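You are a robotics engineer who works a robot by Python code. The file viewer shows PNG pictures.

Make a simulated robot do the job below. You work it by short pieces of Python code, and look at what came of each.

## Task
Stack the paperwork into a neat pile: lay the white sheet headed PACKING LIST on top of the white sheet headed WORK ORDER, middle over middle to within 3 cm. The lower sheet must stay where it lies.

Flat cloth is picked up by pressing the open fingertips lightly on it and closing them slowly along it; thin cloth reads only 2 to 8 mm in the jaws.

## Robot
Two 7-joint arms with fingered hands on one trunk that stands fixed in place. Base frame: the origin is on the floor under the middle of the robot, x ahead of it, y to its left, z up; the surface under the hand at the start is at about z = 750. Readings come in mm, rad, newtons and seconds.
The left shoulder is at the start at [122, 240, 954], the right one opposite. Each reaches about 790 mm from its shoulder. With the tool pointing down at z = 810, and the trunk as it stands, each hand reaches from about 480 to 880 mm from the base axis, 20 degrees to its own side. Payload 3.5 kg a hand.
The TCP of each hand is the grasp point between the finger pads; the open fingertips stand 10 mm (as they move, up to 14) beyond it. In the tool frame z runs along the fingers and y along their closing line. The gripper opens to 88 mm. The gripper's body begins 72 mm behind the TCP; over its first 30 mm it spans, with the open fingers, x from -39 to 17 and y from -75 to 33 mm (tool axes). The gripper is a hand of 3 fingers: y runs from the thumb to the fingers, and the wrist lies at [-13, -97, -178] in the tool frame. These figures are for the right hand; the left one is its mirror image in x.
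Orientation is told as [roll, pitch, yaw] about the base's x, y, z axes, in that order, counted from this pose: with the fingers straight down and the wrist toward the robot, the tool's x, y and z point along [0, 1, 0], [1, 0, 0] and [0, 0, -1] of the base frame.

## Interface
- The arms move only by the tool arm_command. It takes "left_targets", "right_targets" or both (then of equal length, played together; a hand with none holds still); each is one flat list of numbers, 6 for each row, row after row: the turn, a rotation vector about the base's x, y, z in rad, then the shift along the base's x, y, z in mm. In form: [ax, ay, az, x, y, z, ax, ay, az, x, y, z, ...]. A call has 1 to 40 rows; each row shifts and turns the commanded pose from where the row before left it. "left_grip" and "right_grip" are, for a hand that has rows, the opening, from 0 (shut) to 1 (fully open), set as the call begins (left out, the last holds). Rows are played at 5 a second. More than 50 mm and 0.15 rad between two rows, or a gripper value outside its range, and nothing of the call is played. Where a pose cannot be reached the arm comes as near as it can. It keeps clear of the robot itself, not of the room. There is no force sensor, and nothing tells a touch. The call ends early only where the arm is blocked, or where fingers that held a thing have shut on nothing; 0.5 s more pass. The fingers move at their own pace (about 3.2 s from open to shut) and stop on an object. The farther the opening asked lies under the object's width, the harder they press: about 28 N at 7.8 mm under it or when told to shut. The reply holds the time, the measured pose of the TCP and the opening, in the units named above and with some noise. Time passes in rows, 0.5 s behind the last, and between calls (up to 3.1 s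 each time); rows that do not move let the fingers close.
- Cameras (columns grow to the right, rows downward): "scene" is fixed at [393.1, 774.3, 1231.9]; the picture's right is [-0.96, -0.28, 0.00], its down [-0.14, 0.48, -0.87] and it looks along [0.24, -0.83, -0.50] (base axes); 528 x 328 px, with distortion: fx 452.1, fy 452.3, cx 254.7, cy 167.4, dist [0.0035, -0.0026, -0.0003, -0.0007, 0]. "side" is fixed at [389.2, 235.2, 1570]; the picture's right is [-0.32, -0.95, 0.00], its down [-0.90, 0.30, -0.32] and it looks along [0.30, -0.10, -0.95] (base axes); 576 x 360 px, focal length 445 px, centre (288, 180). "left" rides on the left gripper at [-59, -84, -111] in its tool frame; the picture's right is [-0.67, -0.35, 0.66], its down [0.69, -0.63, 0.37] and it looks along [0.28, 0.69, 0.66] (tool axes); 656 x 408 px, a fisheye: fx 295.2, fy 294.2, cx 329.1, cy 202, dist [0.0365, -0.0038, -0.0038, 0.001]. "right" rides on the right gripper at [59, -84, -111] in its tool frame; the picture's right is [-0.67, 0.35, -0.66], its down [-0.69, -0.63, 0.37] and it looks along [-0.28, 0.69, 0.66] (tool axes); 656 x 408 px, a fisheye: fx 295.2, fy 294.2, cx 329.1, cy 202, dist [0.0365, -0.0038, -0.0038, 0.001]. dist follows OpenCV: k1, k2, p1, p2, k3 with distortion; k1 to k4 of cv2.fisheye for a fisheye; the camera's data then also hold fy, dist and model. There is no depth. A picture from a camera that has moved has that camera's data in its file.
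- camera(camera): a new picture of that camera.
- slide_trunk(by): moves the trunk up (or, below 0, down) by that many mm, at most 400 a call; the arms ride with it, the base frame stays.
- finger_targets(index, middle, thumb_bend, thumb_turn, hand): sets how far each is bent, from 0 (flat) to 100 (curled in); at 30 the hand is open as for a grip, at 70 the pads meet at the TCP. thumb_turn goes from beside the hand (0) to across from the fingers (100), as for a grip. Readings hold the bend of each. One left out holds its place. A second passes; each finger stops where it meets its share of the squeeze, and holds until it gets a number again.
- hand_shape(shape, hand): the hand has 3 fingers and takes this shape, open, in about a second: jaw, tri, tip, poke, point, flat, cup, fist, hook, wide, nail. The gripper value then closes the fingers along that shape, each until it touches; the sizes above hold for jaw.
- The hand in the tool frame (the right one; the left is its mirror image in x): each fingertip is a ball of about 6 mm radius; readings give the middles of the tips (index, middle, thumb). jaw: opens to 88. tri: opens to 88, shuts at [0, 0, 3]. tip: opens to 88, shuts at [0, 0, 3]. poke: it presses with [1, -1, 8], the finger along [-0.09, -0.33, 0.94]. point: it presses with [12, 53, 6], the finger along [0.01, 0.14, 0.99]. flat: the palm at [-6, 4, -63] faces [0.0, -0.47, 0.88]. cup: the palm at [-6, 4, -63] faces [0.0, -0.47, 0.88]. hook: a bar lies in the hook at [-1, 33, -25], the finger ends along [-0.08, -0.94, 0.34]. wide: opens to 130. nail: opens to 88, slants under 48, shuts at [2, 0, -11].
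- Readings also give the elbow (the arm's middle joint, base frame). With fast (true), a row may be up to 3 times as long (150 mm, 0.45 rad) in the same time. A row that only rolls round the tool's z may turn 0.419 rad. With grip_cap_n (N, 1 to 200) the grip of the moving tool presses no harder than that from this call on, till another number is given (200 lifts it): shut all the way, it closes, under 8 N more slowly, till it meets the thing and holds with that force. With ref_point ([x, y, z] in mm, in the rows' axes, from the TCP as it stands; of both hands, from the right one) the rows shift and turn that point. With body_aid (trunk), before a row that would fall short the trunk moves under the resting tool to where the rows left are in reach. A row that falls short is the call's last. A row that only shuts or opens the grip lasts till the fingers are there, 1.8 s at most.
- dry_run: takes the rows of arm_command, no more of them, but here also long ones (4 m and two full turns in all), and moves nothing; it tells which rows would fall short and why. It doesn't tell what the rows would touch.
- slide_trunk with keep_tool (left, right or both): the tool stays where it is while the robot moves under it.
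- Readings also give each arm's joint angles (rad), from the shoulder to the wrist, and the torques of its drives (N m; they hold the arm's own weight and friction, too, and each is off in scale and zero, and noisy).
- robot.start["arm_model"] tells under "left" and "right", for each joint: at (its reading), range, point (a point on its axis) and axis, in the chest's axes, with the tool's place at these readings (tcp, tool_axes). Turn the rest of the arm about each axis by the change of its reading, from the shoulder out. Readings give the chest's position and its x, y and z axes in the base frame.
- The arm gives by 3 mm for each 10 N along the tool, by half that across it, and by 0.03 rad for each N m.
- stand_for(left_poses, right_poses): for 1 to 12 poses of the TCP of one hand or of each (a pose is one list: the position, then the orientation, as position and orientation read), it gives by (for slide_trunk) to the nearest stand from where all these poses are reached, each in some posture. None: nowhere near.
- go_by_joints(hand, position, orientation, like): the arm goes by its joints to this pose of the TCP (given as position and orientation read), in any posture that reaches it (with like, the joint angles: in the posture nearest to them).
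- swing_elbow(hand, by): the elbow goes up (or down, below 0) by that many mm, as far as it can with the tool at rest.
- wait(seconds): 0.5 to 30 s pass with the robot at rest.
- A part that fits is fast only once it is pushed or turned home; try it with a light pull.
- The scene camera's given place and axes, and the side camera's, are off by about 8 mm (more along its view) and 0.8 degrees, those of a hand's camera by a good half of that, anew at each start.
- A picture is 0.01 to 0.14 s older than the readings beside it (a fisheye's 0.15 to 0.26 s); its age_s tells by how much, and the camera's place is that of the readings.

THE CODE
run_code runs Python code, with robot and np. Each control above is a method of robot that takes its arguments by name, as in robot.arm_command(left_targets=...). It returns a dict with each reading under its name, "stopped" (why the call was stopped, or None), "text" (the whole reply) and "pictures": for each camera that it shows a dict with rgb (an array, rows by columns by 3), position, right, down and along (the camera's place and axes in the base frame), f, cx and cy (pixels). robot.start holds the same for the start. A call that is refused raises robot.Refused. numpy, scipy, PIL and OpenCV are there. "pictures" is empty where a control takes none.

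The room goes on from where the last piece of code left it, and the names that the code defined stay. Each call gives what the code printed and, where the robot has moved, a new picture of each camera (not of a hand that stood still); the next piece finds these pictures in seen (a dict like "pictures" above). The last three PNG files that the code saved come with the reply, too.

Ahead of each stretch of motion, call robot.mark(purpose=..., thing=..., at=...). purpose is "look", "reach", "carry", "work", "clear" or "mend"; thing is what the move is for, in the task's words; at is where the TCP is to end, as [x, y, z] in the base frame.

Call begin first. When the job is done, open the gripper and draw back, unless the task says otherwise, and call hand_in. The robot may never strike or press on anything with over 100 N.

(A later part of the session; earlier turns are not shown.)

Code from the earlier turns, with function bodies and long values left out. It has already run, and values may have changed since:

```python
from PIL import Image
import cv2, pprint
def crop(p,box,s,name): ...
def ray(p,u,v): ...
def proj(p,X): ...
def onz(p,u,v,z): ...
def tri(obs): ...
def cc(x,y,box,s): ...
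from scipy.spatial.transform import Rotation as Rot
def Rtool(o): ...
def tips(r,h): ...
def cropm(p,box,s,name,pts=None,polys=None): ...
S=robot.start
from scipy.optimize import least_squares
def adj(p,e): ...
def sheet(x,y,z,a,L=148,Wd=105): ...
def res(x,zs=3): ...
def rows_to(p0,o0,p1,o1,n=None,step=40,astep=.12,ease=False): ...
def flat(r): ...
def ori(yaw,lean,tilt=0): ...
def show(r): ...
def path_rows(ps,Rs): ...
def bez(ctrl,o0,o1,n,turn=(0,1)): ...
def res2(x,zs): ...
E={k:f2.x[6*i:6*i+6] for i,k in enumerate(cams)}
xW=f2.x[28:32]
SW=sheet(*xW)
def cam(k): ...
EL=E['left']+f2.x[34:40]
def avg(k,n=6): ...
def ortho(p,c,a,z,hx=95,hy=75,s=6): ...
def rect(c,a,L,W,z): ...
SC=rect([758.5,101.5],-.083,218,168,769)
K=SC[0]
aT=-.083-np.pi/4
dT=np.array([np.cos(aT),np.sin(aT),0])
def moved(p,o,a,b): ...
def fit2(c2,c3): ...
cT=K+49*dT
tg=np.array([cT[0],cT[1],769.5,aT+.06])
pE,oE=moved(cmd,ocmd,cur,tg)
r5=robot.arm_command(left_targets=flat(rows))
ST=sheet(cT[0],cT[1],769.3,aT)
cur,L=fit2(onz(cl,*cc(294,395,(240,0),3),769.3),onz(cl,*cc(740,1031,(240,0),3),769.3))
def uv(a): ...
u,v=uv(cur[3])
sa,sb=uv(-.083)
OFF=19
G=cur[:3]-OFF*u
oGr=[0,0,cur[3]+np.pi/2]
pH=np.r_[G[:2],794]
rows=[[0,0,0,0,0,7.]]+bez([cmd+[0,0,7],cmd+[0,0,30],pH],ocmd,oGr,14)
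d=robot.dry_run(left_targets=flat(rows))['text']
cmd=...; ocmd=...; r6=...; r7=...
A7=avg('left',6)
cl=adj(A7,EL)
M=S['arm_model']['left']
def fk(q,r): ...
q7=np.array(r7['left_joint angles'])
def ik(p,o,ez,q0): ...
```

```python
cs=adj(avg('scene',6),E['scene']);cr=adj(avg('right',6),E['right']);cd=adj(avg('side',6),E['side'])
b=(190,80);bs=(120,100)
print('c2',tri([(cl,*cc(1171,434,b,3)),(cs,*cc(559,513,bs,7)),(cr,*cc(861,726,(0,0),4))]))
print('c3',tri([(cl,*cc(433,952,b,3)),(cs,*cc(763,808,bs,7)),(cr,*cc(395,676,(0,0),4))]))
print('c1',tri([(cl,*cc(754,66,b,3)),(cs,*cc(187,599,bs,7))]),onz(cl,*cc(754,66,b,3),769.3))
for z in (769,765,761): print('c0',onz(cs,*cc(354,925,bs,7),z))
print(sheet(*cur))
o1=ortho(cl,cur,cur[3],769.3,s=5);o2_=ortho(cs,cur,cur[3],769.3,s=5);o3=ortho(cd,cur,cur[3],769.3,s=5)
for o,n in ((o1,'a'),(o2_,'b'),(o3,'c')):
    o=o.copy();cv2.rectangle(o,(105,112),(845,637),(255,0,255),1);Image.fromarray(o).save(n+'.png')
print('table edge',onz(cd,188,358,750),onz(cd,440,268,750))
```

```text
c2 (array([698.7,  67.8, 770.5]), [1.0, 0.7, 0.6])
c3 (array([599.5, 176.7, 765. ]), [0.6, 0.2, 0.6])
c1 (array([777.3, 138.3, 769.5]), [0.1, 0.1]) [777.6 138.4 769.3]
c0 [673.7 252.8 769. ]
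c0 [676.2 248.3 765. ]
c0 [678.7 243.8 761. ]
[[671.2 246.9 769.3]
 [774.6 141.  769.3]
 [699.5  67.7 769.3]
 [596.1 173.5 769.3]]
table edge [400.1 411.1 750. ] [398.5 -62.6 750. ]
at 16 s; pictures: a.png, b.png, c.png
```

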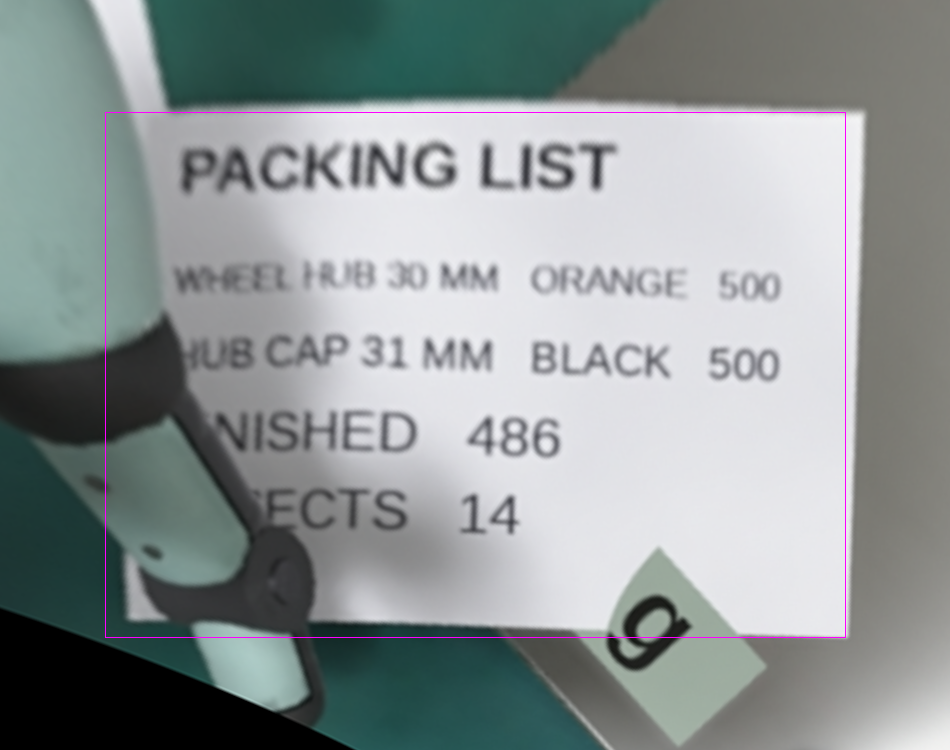

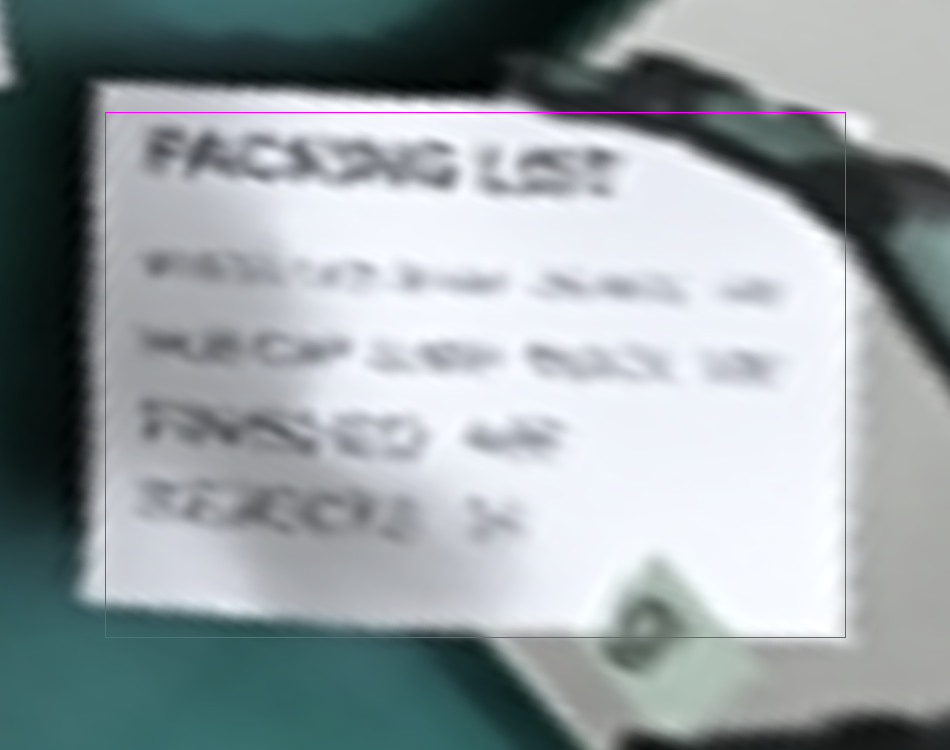

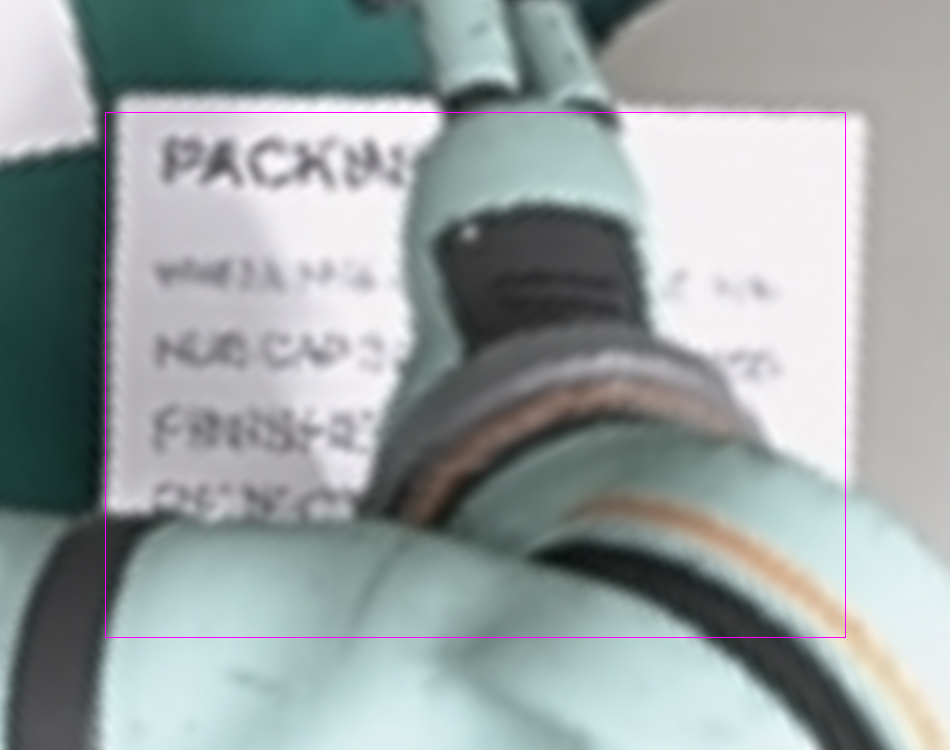

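```python
c1=np.array([777.4,138.3,769.3]);c2=np.array([699.3,67.7,769.3]);c3=np.array([599.5,176.5,765]);c0=np.array([676.2,248.0,765])
a=np.arctan2(*( (c1+c2-c0-c3)[[1,0]] ));cur=np.r_[((c0+c1+c2+c3)/4)[:2],769.3,a];print(cur.round(3).tolist())
u,v=uv(cur[3]);uW,vW=uv(xW[3])
with np.printoptions(precision=2):
  for nm,lp,dy,ts in (('far edge',(-30,45),np.pi/2,(.5,.7,.85)),('near edge',(-30,-45),np.pi/2,(-.6,)),('short',(-66,0),0,(-.65,))):
    for t in ts:
      for c,uu,vv,aa in ((cur,u,v,cur[3]),(xW,uW,vW,xW[3])):
        p=np.r_[c[:2],775]+lp[0]*uu+lp[1]*vv
        for ez in (900,1000,1080):
            q,cst=ik(p,ori(aa+dy,0,t),ez,q7+[0,0,0,0,0,.5,0]);print(nm,t,p,ez,q,round(cst,1))
```

```text
[688.1, 157.625, 769.3, -0.827]
far edge 0.5 [700.91 210.17 775.  ] 900 [ 1.56  0.66 -0.52  0.99  1.7  -2.34  2.01] 0.0
far edge 0.5 [700.91 210.17 775.  ] 1000 [ 1.94  0.88 -1.5   1.    2.15 -1.72  1.81] 0.0
far edge 0.5 [700.91 210.17 775.  ] 1080 [ 2.33  0.71 -2.49  0.99  2.81 -1.23  1.42] 0.0
far edge 0.5 [638.77 382.79 775.  ] 900 [ 1.28  1.1  -0.44  1.27  1.92 -2.33  2.1 ] 0.0
far edge 0.5 [638.77 382.79 775.  ] 1000 [ 1.74  1.34 -1.36  1.29  2.11 -1.74  1.88] 0.0
far edge 0.5 [638.77 382.79 775.  ] 1080 [ 2.29  1.26 -2.29  1.28  2.4  -1.29  1.62] 0.0
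far edge 0.7 [700.91 210.17 775.  ] 900 [ 1.63  0.37  0.22  0.68  1.19 -2.59  1.82] 0.0
far edge 0.7 [700.91 210.17 775.  ] 1000 [ 1.98  0.77 -1.69  0.69  2.53 -1.77  1.59] 0.0
far edge 0.7 [700.91 210.17 775.  ] 1080 [ 2.29  0.53 -2.92  0.75  3.59 -1.44  1.12] 36.5
far edge 0.7 [638.77 382.79 775.  ] 900 [ 1.34  1.03 -0.38  1.04  2.06 -2.45  2.06] 0.0
far edge 0.7 [638.77 382.79 775.  ] 1000 [ 1.79  1.28 -1.46  1.06  2.38 -1.78  1.71] 0.0
far edge 0.7 [638.77 382.79 775.  ] 1080 [ 2.31  1.1  -2.58  1.05  2.96 -1.35  1.28] 0.0
far edge 0.85 [700.91 210.17 775.  ] 900 [ 1.71  0.4   0.32  0.48  1.15 -2.55  1.75] 68.4
far edge 0.85 [700.91 210.17 775.  ] 1000 [ 1.91  0.46  0.29  0.03  0.87 -2.14  1.44] 17.4
far edge 0.85 [700.91 210.17 775.  ] 1080 [ 2.02  0.5   0.26 -0.21  0.76 -1.94  1.31] 211.6
far edge 0.85 [638.77 382.79 775.  ] 900 [ 1.39  0.94 -0.25  0.83  2.11 -2.63  2.07] 0.0
far edge 0.85 [638.77 382.79 775.  ] 1000 [ 1.84  1.2  -1.62  0.84  2.65 -1.85  1.57] 0.0
far edge 0.85 [638.77 382.79 775.  ] 1080 [ 2.28  0.88 -3.06  0.85  3.7  -1.52  1.  ] 11.0
near edge -0.6 [634.67 149.24 775.  ] 900 [ 1.66  0.72 -1.37  1.8   1.84 -3.14  3.52] 16.5
near edge -0.6 [634.67 149.24 775.  ] 1000 [ 2.01  0.71 -1.8   1.81  1.7  -2.55  3.32] 0.0
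near edge -0.6 [634.67 149.24 775.  ] 1080 [ 2.35  0.54 -2.23  1.8   1.69 -2.03  3.25] 0.0
near edge -0.6 [589.62 307.39 775.  ] 900 [ 1.57  1.14 -1.38  2.05  1.95 -3.14  3.67] 136.2
near edge -0.6 [589.62 307.39 775.  ] 1000 [ 1.89  1.12 -1.78  2.06  1.81 -2.75  3.55] 0.0
near edge -0.6 [589.62 307.39 775.  ] 1080 [ 2.29  0.95 -2.3   2.04  1.68 -2.21  3.42] 0.0
short -0.65 [643.42 206.2  775.  ] 900 [-2.18  2.53  2.45  1.63 -0.94  0.36  1.98] 0.0
short -0.65 [643.42 206.2  775.  ] 1000 [ 1.71  1.48 -1.72  1.8   1.    0.33  0.4 ] 0.0
short -0.65 [643.42 206.2  775.  ] 1080 [ 2.32  1.24 -2.61  1.78  1.36  0.8   0.05] 0.0
short -0.65 [584.04 364.75 775.  ] 900 [ 0.17  1.42  0.06  1.84 -0.83  0.35  1.97] 0.0
short -0.65 [584.04 364.75 775.  ] 1000 [ 0.44  1.8  -0.52  1.86  0.78  0.39  0.58] 0.0
short -0.65 [584.04 364.75 775.  ] 1080 [-0.53  2.25  0.11  1.79  1.25  0.86  0.14] 0.0
at 16 s; pictures: none, as the robot has not moved
```

```python
TH=.7;UO=-29
oT=ori(cur[3]+np.pi/2,0,TH)
edge=cur[:3]+UO*u+52.5*v
ft=np.array([1.8,20,3.5])
def tcp_for(f,o,ft=ft): return np.array(f)-Rtool(o)@ft
pH2=tcp_for(np.r_[(edge+12*v)[:2],778],oT);pIn=tcp_for(np.r_[(edge-4*v)[:2],758.5],oT);print(edge,pH2,pIn)
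robot.mark(purpose='reach',thing='white sheet headed PACKING LIST',at=[float(x) for x in pIn])
r8=robot.swing_elbow(hand='left',by=115);show(r8);print(r8['left_elbow'])
print(robot.dry_run(left_targets=[0.]*6)['text'])
rows=bez([cmd,pH2],ocmd,oT,11)
test=rows+rows_to(pH2,oT,pIn,oT)+rows_to(pIn,oT,pIn+[0,0,60],oT)
d=robot.dry_run(left_targets=flat(test))['text'];print(d)
if 'every row' in d and r8['stopped'] is None:
    r9=robot.arm_command(left_targets=flat(rows),left_grip=28/130);show(r9);print(r9['left_elbow']);cmd=pH2;ocmd=oT
    print(robot.dry_run(left_targets=[0.]*6)['text'])
```

```text
[707.1 214.5 769.3] [707.6 212.5 793.6] [695.8 201.6 774.1]
stopped None
time 17.4
left_position [671.2, 170.8, 792.1]
left_orientation [-0.001, -0.002, 0.776]
left_finger_gap 129.4
left_bend [13.0, 15.0, 0.0, 100.0]
left_fingertips [[-5.2, 70.6, -12.2], [9.1, 71.3, -11.0], [0.0, -70.0, -12.4]]
left_joint angles [1.709, 0.857, -1.094, 1.576, 1.684, -2.288, 2.573]
left_joint torques [13.73, 4.38, 6.55, 0.62, -0.37, -0.2, -0.01]
chest position [90.6, 0.9, 968.6]
tips [[725.2, 216.5, 804.4], [715.7, 227.2, 803.2], [621.2, 121.8, 804.4]]
[426.1, 350.9, 945.7]
every row is in reach
left fingertips at the last pose, as now bent (base frame): [[724.0, 217.0, 807.0], [714.0, 228.0, 805.0], [620.0, 123.0, 807.0]]
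every row is in reach
left fingertips at the last pose, as now bent (base frame): [[743.0, 241.0, 799.0], [733.0, 250.0, 797.0], [660.0, 172.0, 890.0]]
stopped None
time 20.8
left_position [704.3, 214.2, 793.0]
left_orientation [0.005, 0.698, 0.748]
left_finger_gap 29.1
left_bend [57.0, 57.0, 56.0, 100.0]
left_fingertips [[-4.6, 19.6, 3.2], [8.9, 20.6, 2.9], [-0.6, -20.9, 2.0]]
left_joint angles [1.765, 0.705, -0.829, 0.682, 2.039, -2.229, 1.847]
left_joint torques [16.62, 4.15, 3.65, 1.46, 0.1, 0.12, -0.02]
chest position [90.0, 0.9, 969.3]
tips [[716.9, 219.6, 777.9], [708.5, 230.2, 777.6], [692.0, 202.0, 804.9]]
[442.7, 304.9, 956.0]
every row is in reach
left fingertips at the last pose, as now bent (base frame): [[718.0, 218.0, 779.0], [709.0, 229.0, 779.0], [692.0, 201.0, 806.0]]
at 21 s; pictures: scene, left, side
```

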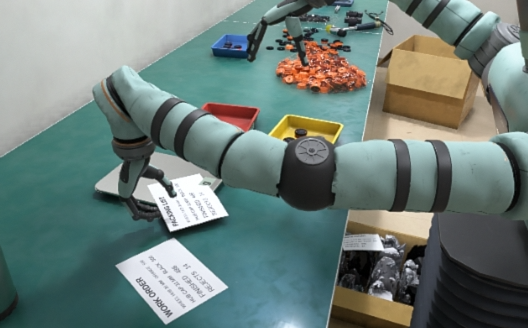

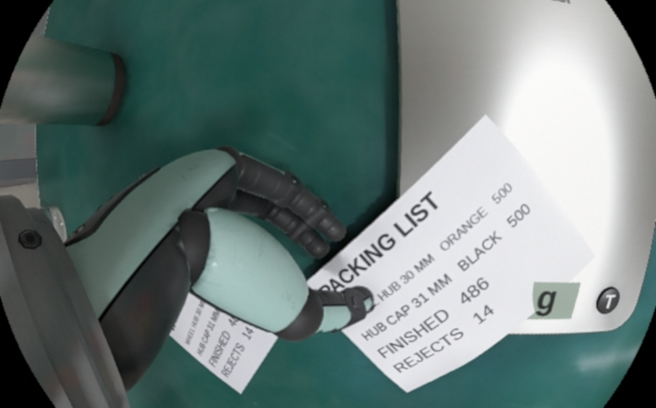

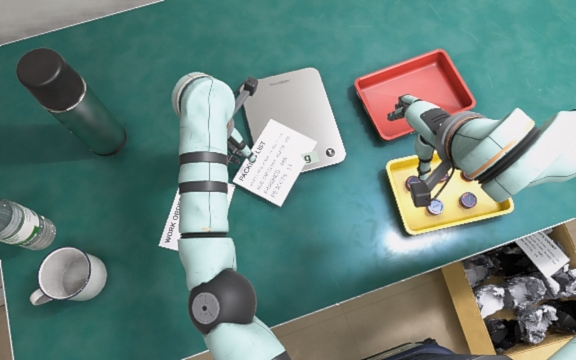

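```python
def views(r,polys=None,bl=(240,130,460,400),bs=(100,160,240,260),bd=(190,100,330,230)):
    global cl,cs,cd
    cl=adj(avg('left',4),EL);cs=adj(avg('scene',6),E['scene']);cd=adj(avg('side',4),E['side'])
    T_=tips(r,'left')
    cropm(cl,bl,max(2,1000//max(bl[2]-bl[0],bl[3]-bl[1])),'a.png',T_,polys)
    cropm(cs,bs,1100//max(bs[2]-bs[0],bs[3]-bs[1]),'b.png',T_,polys)
    cropm(cd,bd,1000//max(bd[2]-bd[0],bd[3]-bd[1]),'c.png',T_,polys)
views(r9,[sheet(*cur),SC],bl=(150,90,620,408))
cropm(cl,(260,170,430,330),7,'c.png',tips(r9,'left'),[sheet(*cur),SC])
```

```text
at 21 s; pictures: a.png, b.png, c.png
```

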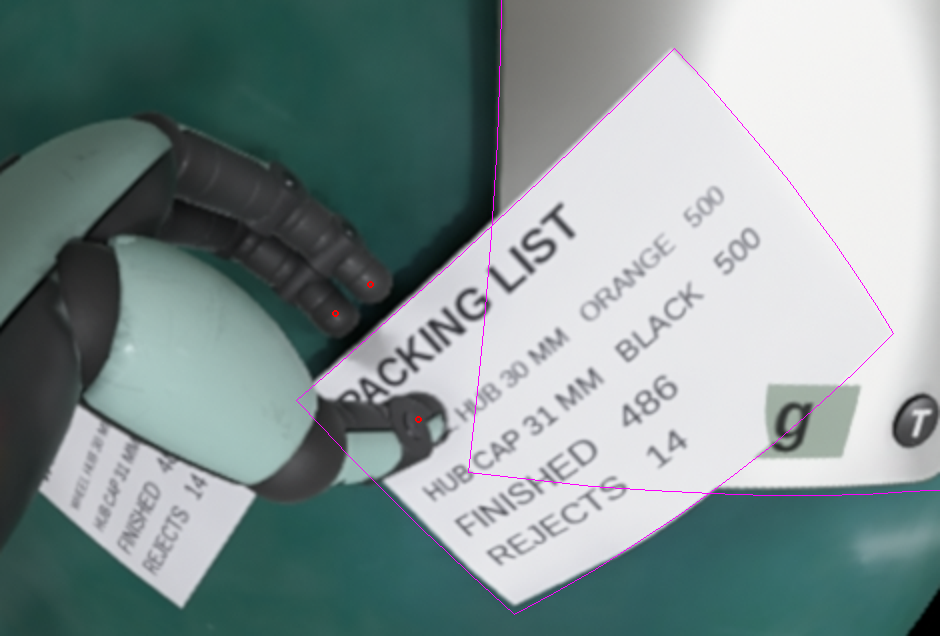

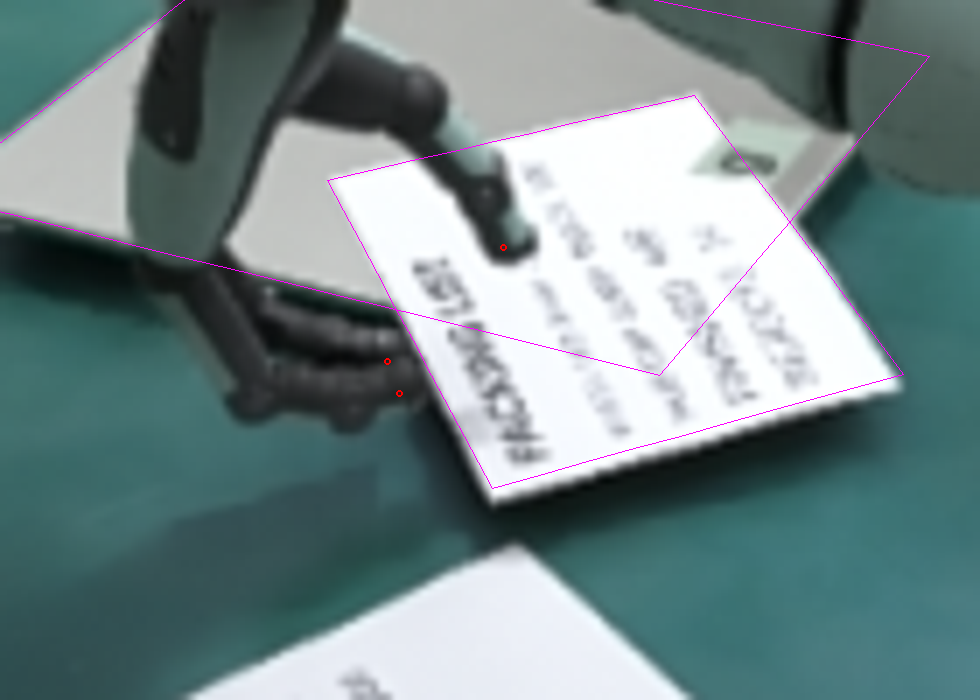

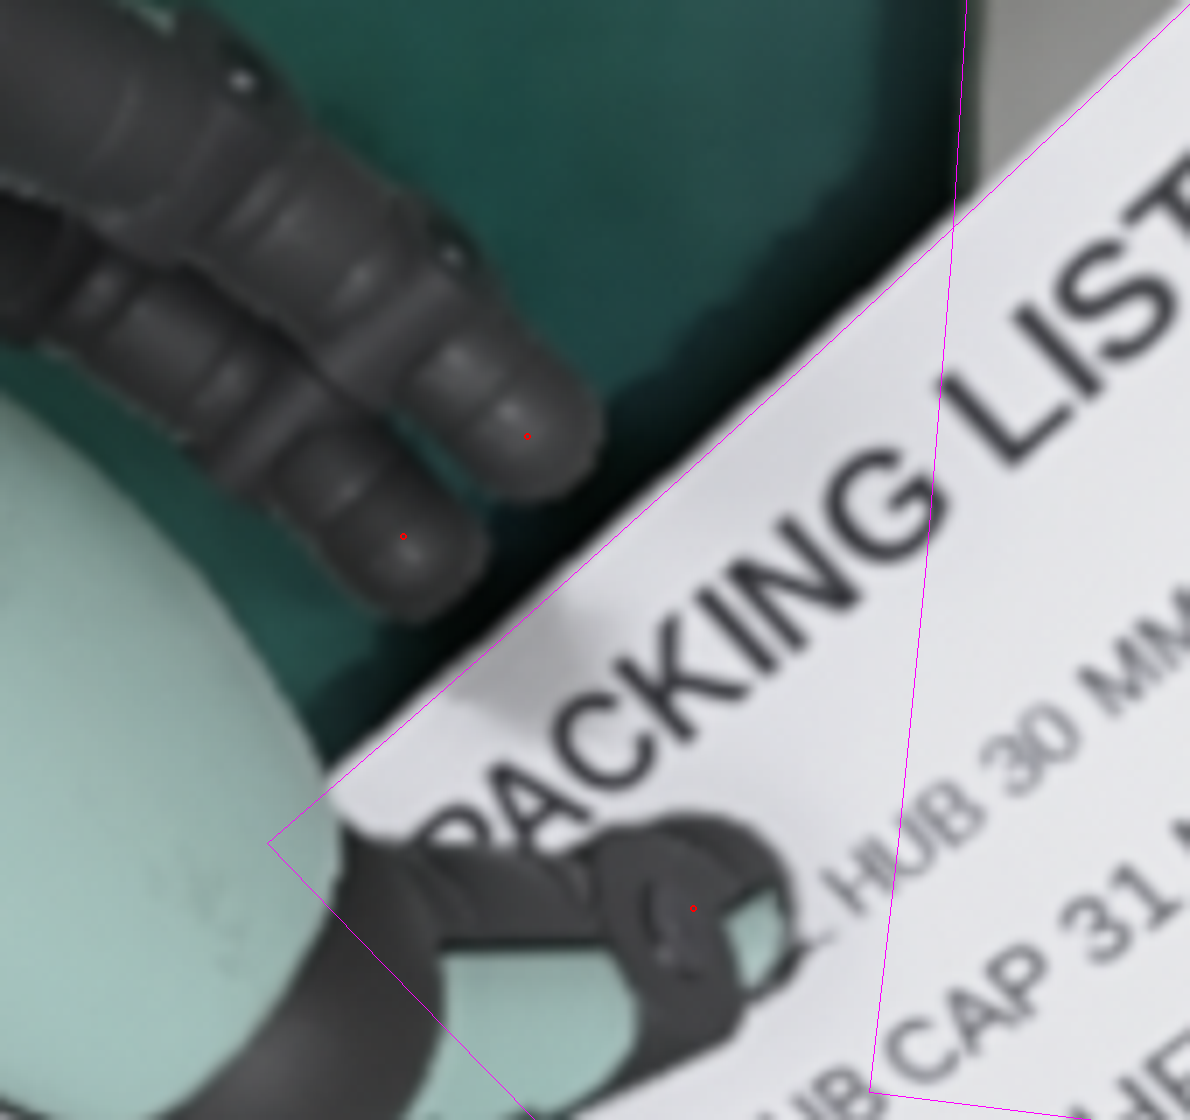

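```python
fm=tips(r9,'left')[:2].mean(0);fm=fm*.6+.4*np.array([713.5,223.5,778.2])
f1=np.r_[(edge+11*v-u)[:2],759.6];f2_=np.r_[(edge-7*v-u)[:2],759.3]
d1=f1-fm;d2=f2_-f1
rows=[[0,0,0,*(d1*k)] for k in (.35,.4,.25)]+[[0,0,0,*(d2*k)] for k in (.15,.3,.3,.25)]
r10=robot.arm_command(left_targets=flat(rows));show(r10);print(f2_)
views(r10,[sheet(*cur),SC],bl=(150,90,620,408))
cropm(cl,(260,170,430,330),7,'c.png',tips(r10,'left'),[sheet(*cur),SC])
```

```text
stopped None
time 22.8
left_position [692.3, 197.8, 776.4]
left_orientation [0.007, 0.7, 0.753]
left_finger_gap 29.1
left_bend [57.0, 57.0, 56.0, 100.0]
left_fingertips [[-4.6, 19.6, 3.2], [8.9, 20.6, 2.9], [-0.6, -20.9, 2.0]]
left_joint angles [1.698, 0.735, -0.838, 0.836, 2.056, -2.208, 1.937]
left_joint torques [15.59, 4.51, 4.11, 1.51, 0.04, -0.02, 0.02]
chest position [90.1, 0.8, 969.3]
tips [[704.8, 203.3, 761.3], [696.4, 213.8, 761.0], [680.1, 185.6, 788.3]]
[701.3 210.5 759.3]
at 23 s; pictures: scene, left, side, a.png, b.png, c.png
```

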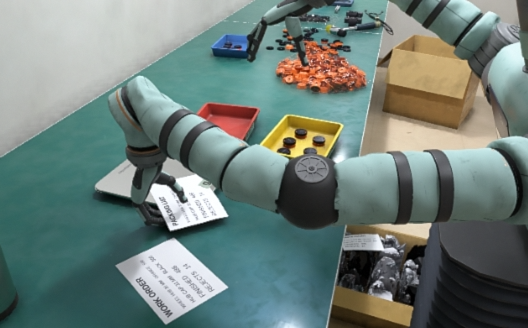

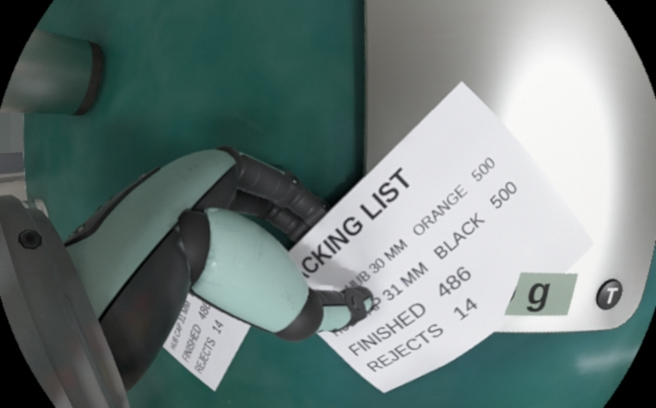

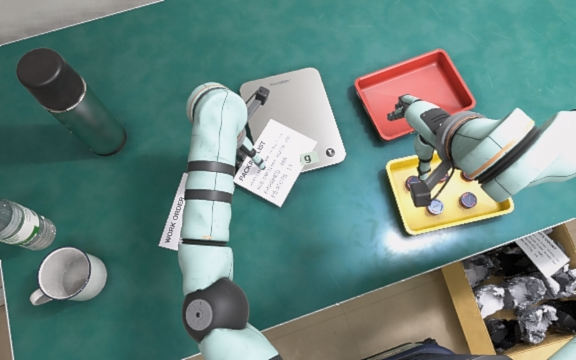

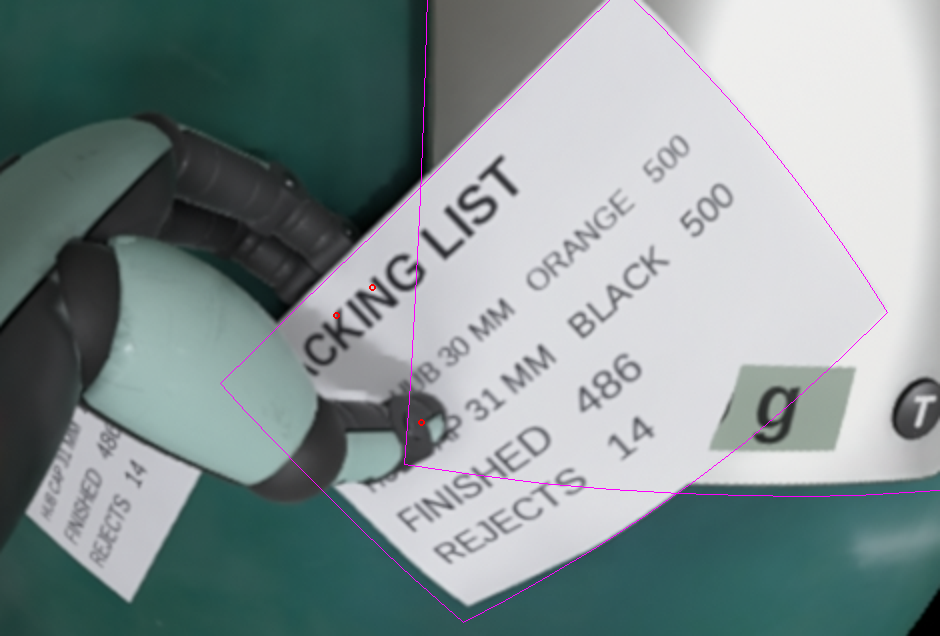

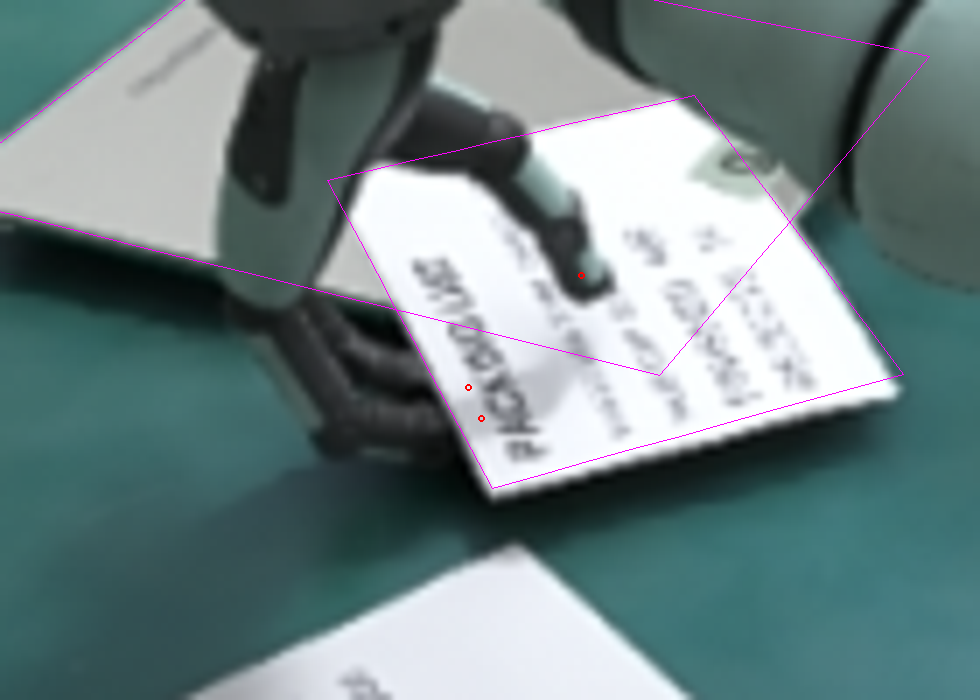

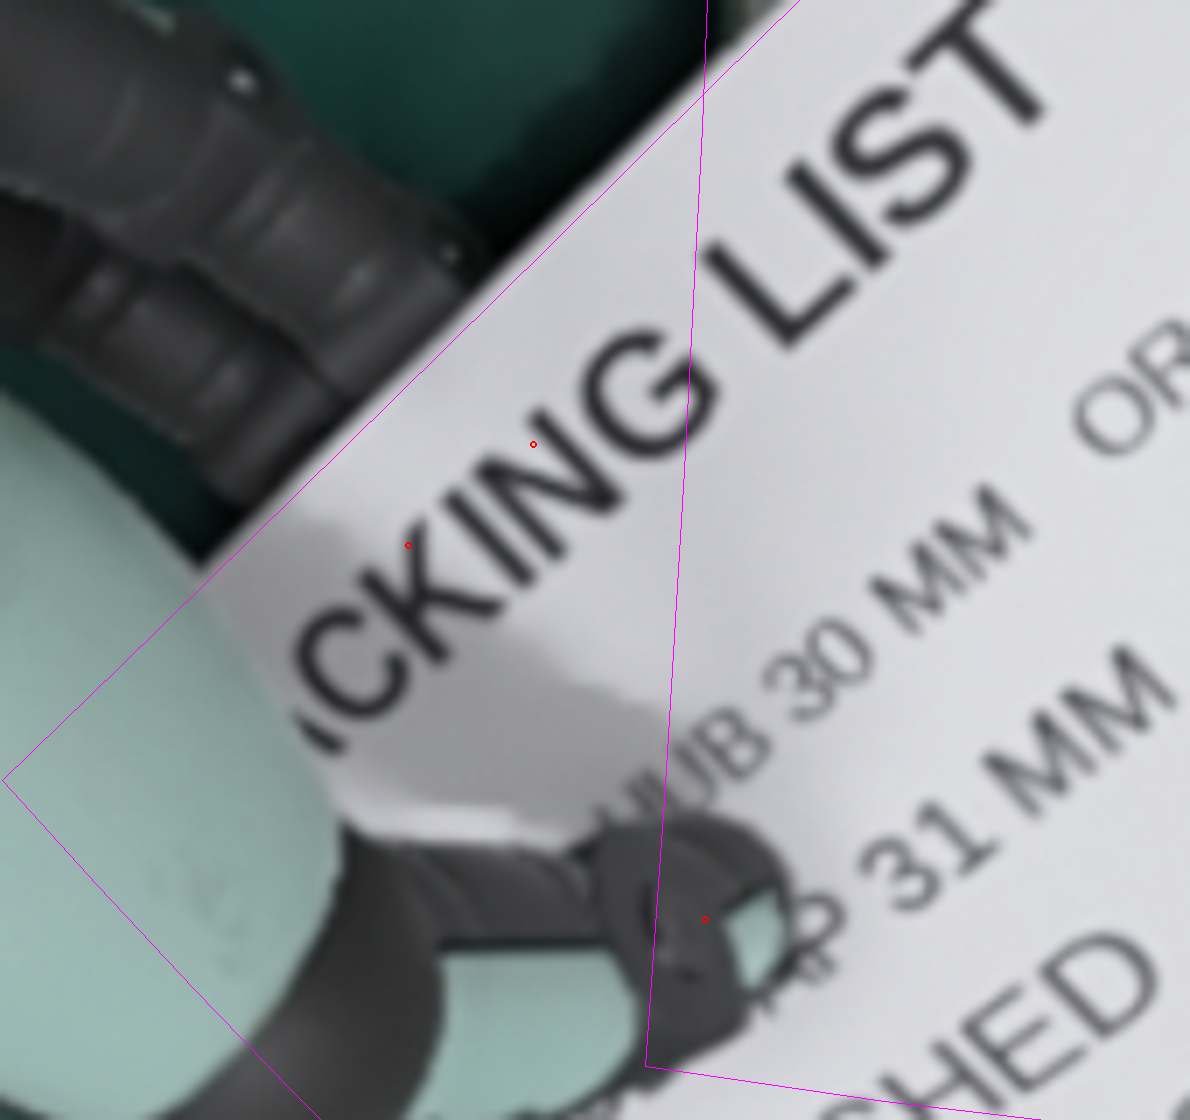

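```python
d=7*v+[0,0,10]
rows=[[0,0,0,*(d/6)] for _ in range(6)]+[[0]*6]
r11=robot.arm_command(left_targets=flat(rows),left_grip=0.,grip_cap_n=7);show(r11)
views(r11,[sheet(*cur),SC],bl=(150,60,620,408))
cropm(cl,(260,170,430,330),7,'c.png',tips(r11,'left'))
```

```text
stopped None
time 24.7
left_position [698.1, 205.0, 786.2]
left_orientation [0.007, 0.7, 0.753]
left_finger_gap 0.0
left_bend [68.0, 71.0, 70.0, 100.0]
left_fingertips [[-6.9, 2.9, 3.8], [8.8, 0.1, 4.2], [0.3, -6.4, 4.6]]
left_joint angles [1.733, 0.719, -0.833, 0.766, 2.053, -2.225, 1.902]
left_joint torques [14.68, 4.64, 3.82, 1.73, 0.04, 0.06, 0.02]
chest position [90.2, 0.8, 969.3]
tips [[702.6, 199.8, 781.4], [690.2, 209.7, 783.0], [692.1, 199.9, 786.8]]
at 25 s; pictures: scene, left, side, a.png, b.png, c.png
```

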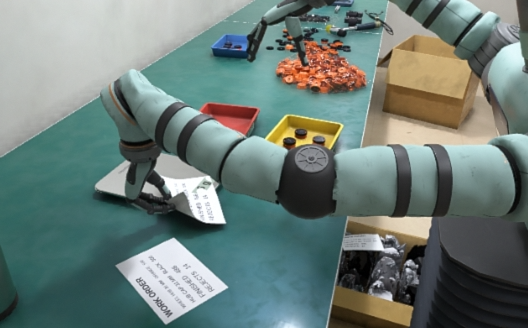

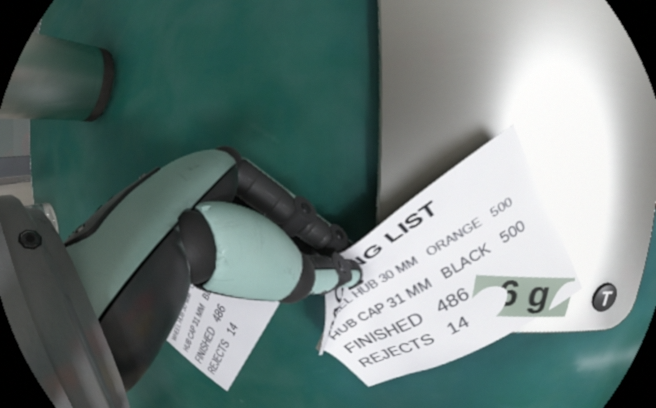

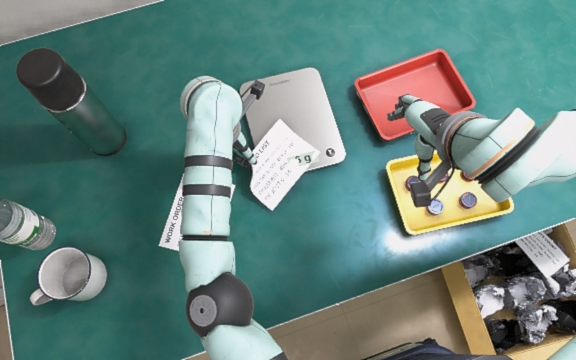

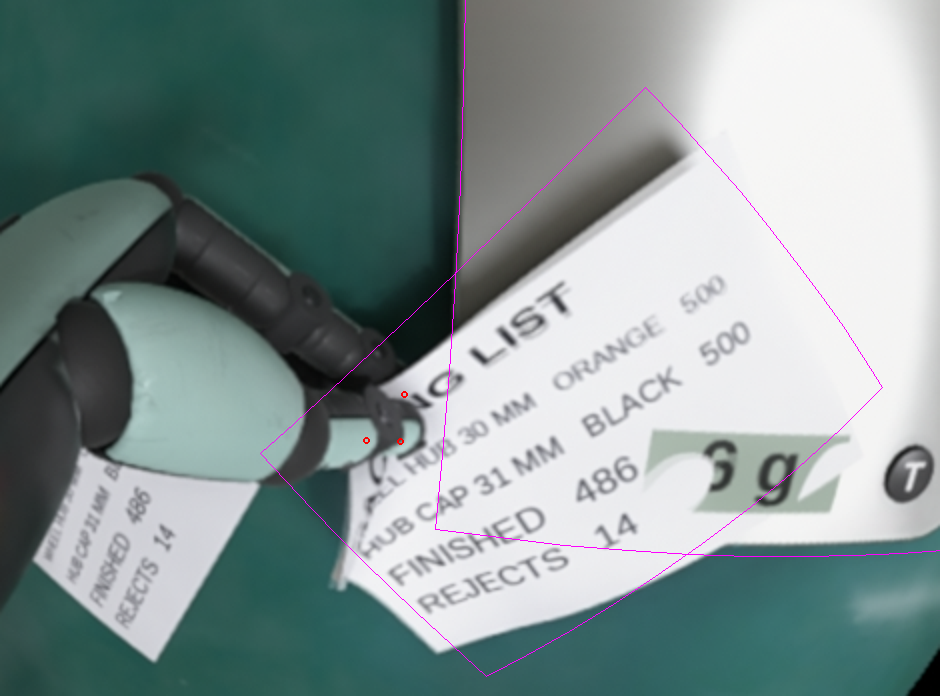

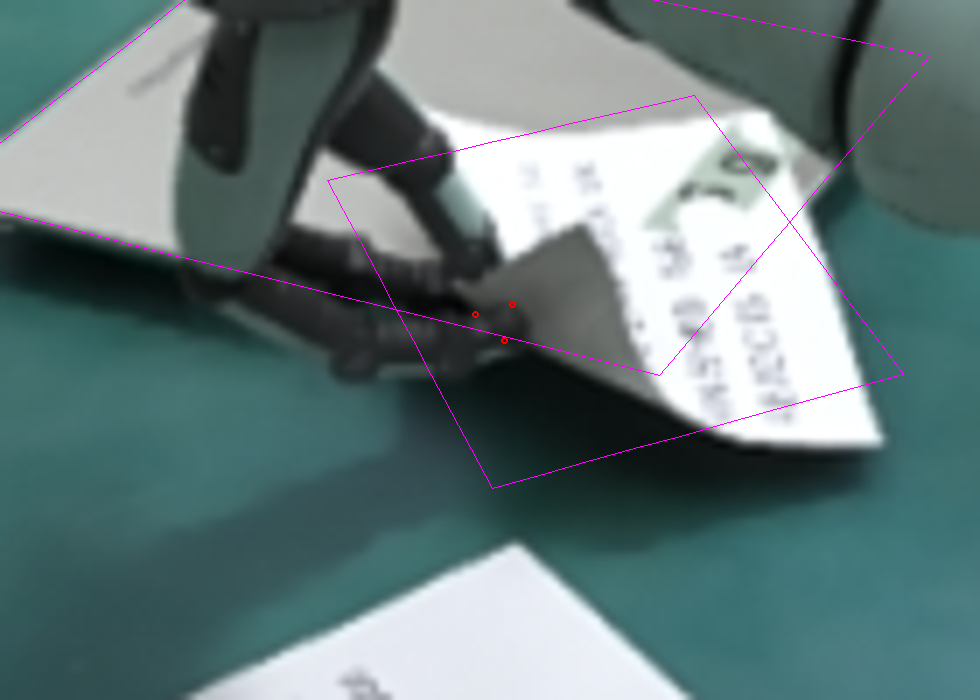

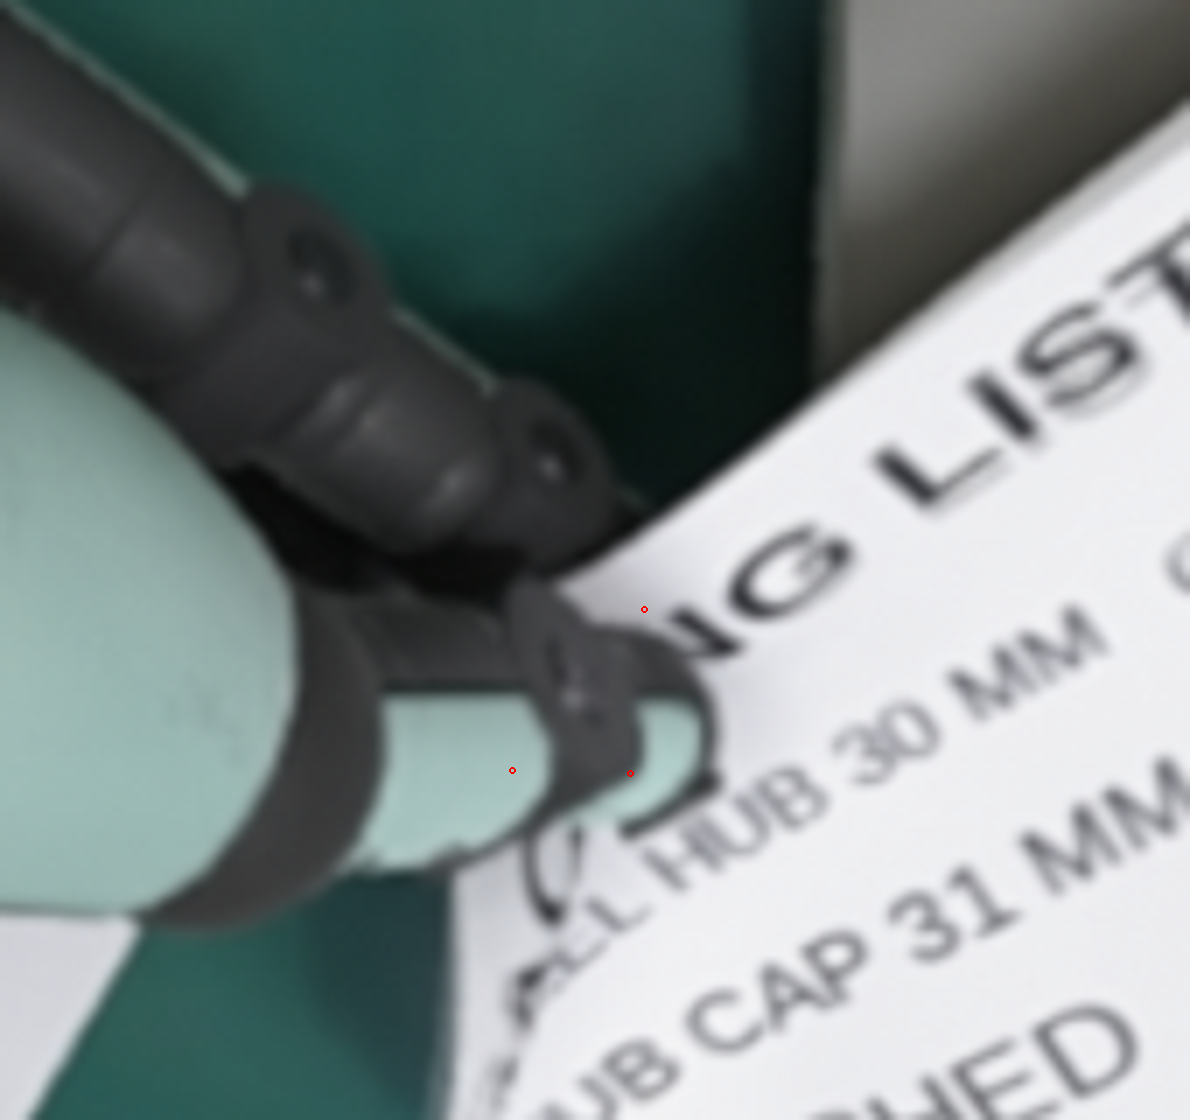

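```python
cmd=np.array(r11['left_position']);ocmd=oT
oPl=ori(xW[3]+np.pi/2,0,TH)
pPl=np.r_[xW[:2],768]-30*uW+41*vW
pHv=np.r_[xW[:2],868]-30*uW+5*vW
rows=bez([cmd,cmd+[0,8,85],[675,250,895],pHv],ocmd,oPl,13)
print(np.cumsum(np.array(rows)[:,3:],0)+cmd)
d=robot.dry_run(left_targets=flat(rows+rows_to(pHv,oPl,pPl,oPl)))['text'];print(d)
if 'every row' in d:
    robot.mark(purpose='carry',thing='white sheet headed PACKING LIST',at=[float(x) for x in pPl])
    r12=robot.arm_command(left_targets=flat(rows));show(r12);print(r12['left_elbow']);cmd=pHv;ocmd=oPl
    views(r12,[SW],bl=(200,60,620,408),bs=(70,120,270,328),bd=(120,120,300,300))
```

```text
[[698.  206.2 797. ]
 [697.3 208.5 810.8]
 [695.8 212.2 825.9]
 [693.1 217.9 840.7]
 [688.9 225.9 854. ]
 [682.9 236.6 864.8]
 [675.3 249.9 872.6]
 [666.  265.7 877.1]
 [655.7 283.3 878.6]
 [644.7 301.9 877.5]
 [634.  320.2 874.8]
 [624.4 336.6 871.3]
 [616.9 349.3 868. ]]
every row is in reach
left fingertips at the last pose, as now bent (base frame): [[642.0, 374.0, 763.0], [629.0, 380.0, 765.0], [635.0, 372.0, 768.0]]
stopped None
time 28.9
left_position [618.0, 347.1, 866.6]
left_orientation [0.003, 0.703, 0.991]
left_finger_gap 0.0
left_bend [70.0, 72.0, 70.0, 100.0]
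left_fingertips [[-6.6, 1.2, 4.1], [9.0, -2.1, 3.7], [-1.1, -4.7, 4.4]]
left_joint angles [1.651, 1.292, -0.871, 1.248, 2.48, -2.372, 2.238]
left_joint torques [12.0, 5.03, 5.63, 0.22, 0.05, -0.04, 0.0]
chest position [90.2, 0.9, 968.3]
tips [[622.6, 342.0, 862.7], [608.3, 348.7, 865.2], [615.4, 341.1, 866.3]]
[353.6, 451.7, 992.4]
at 29 s; pictures: scene, left, side, a.png, b.png, c.png
```

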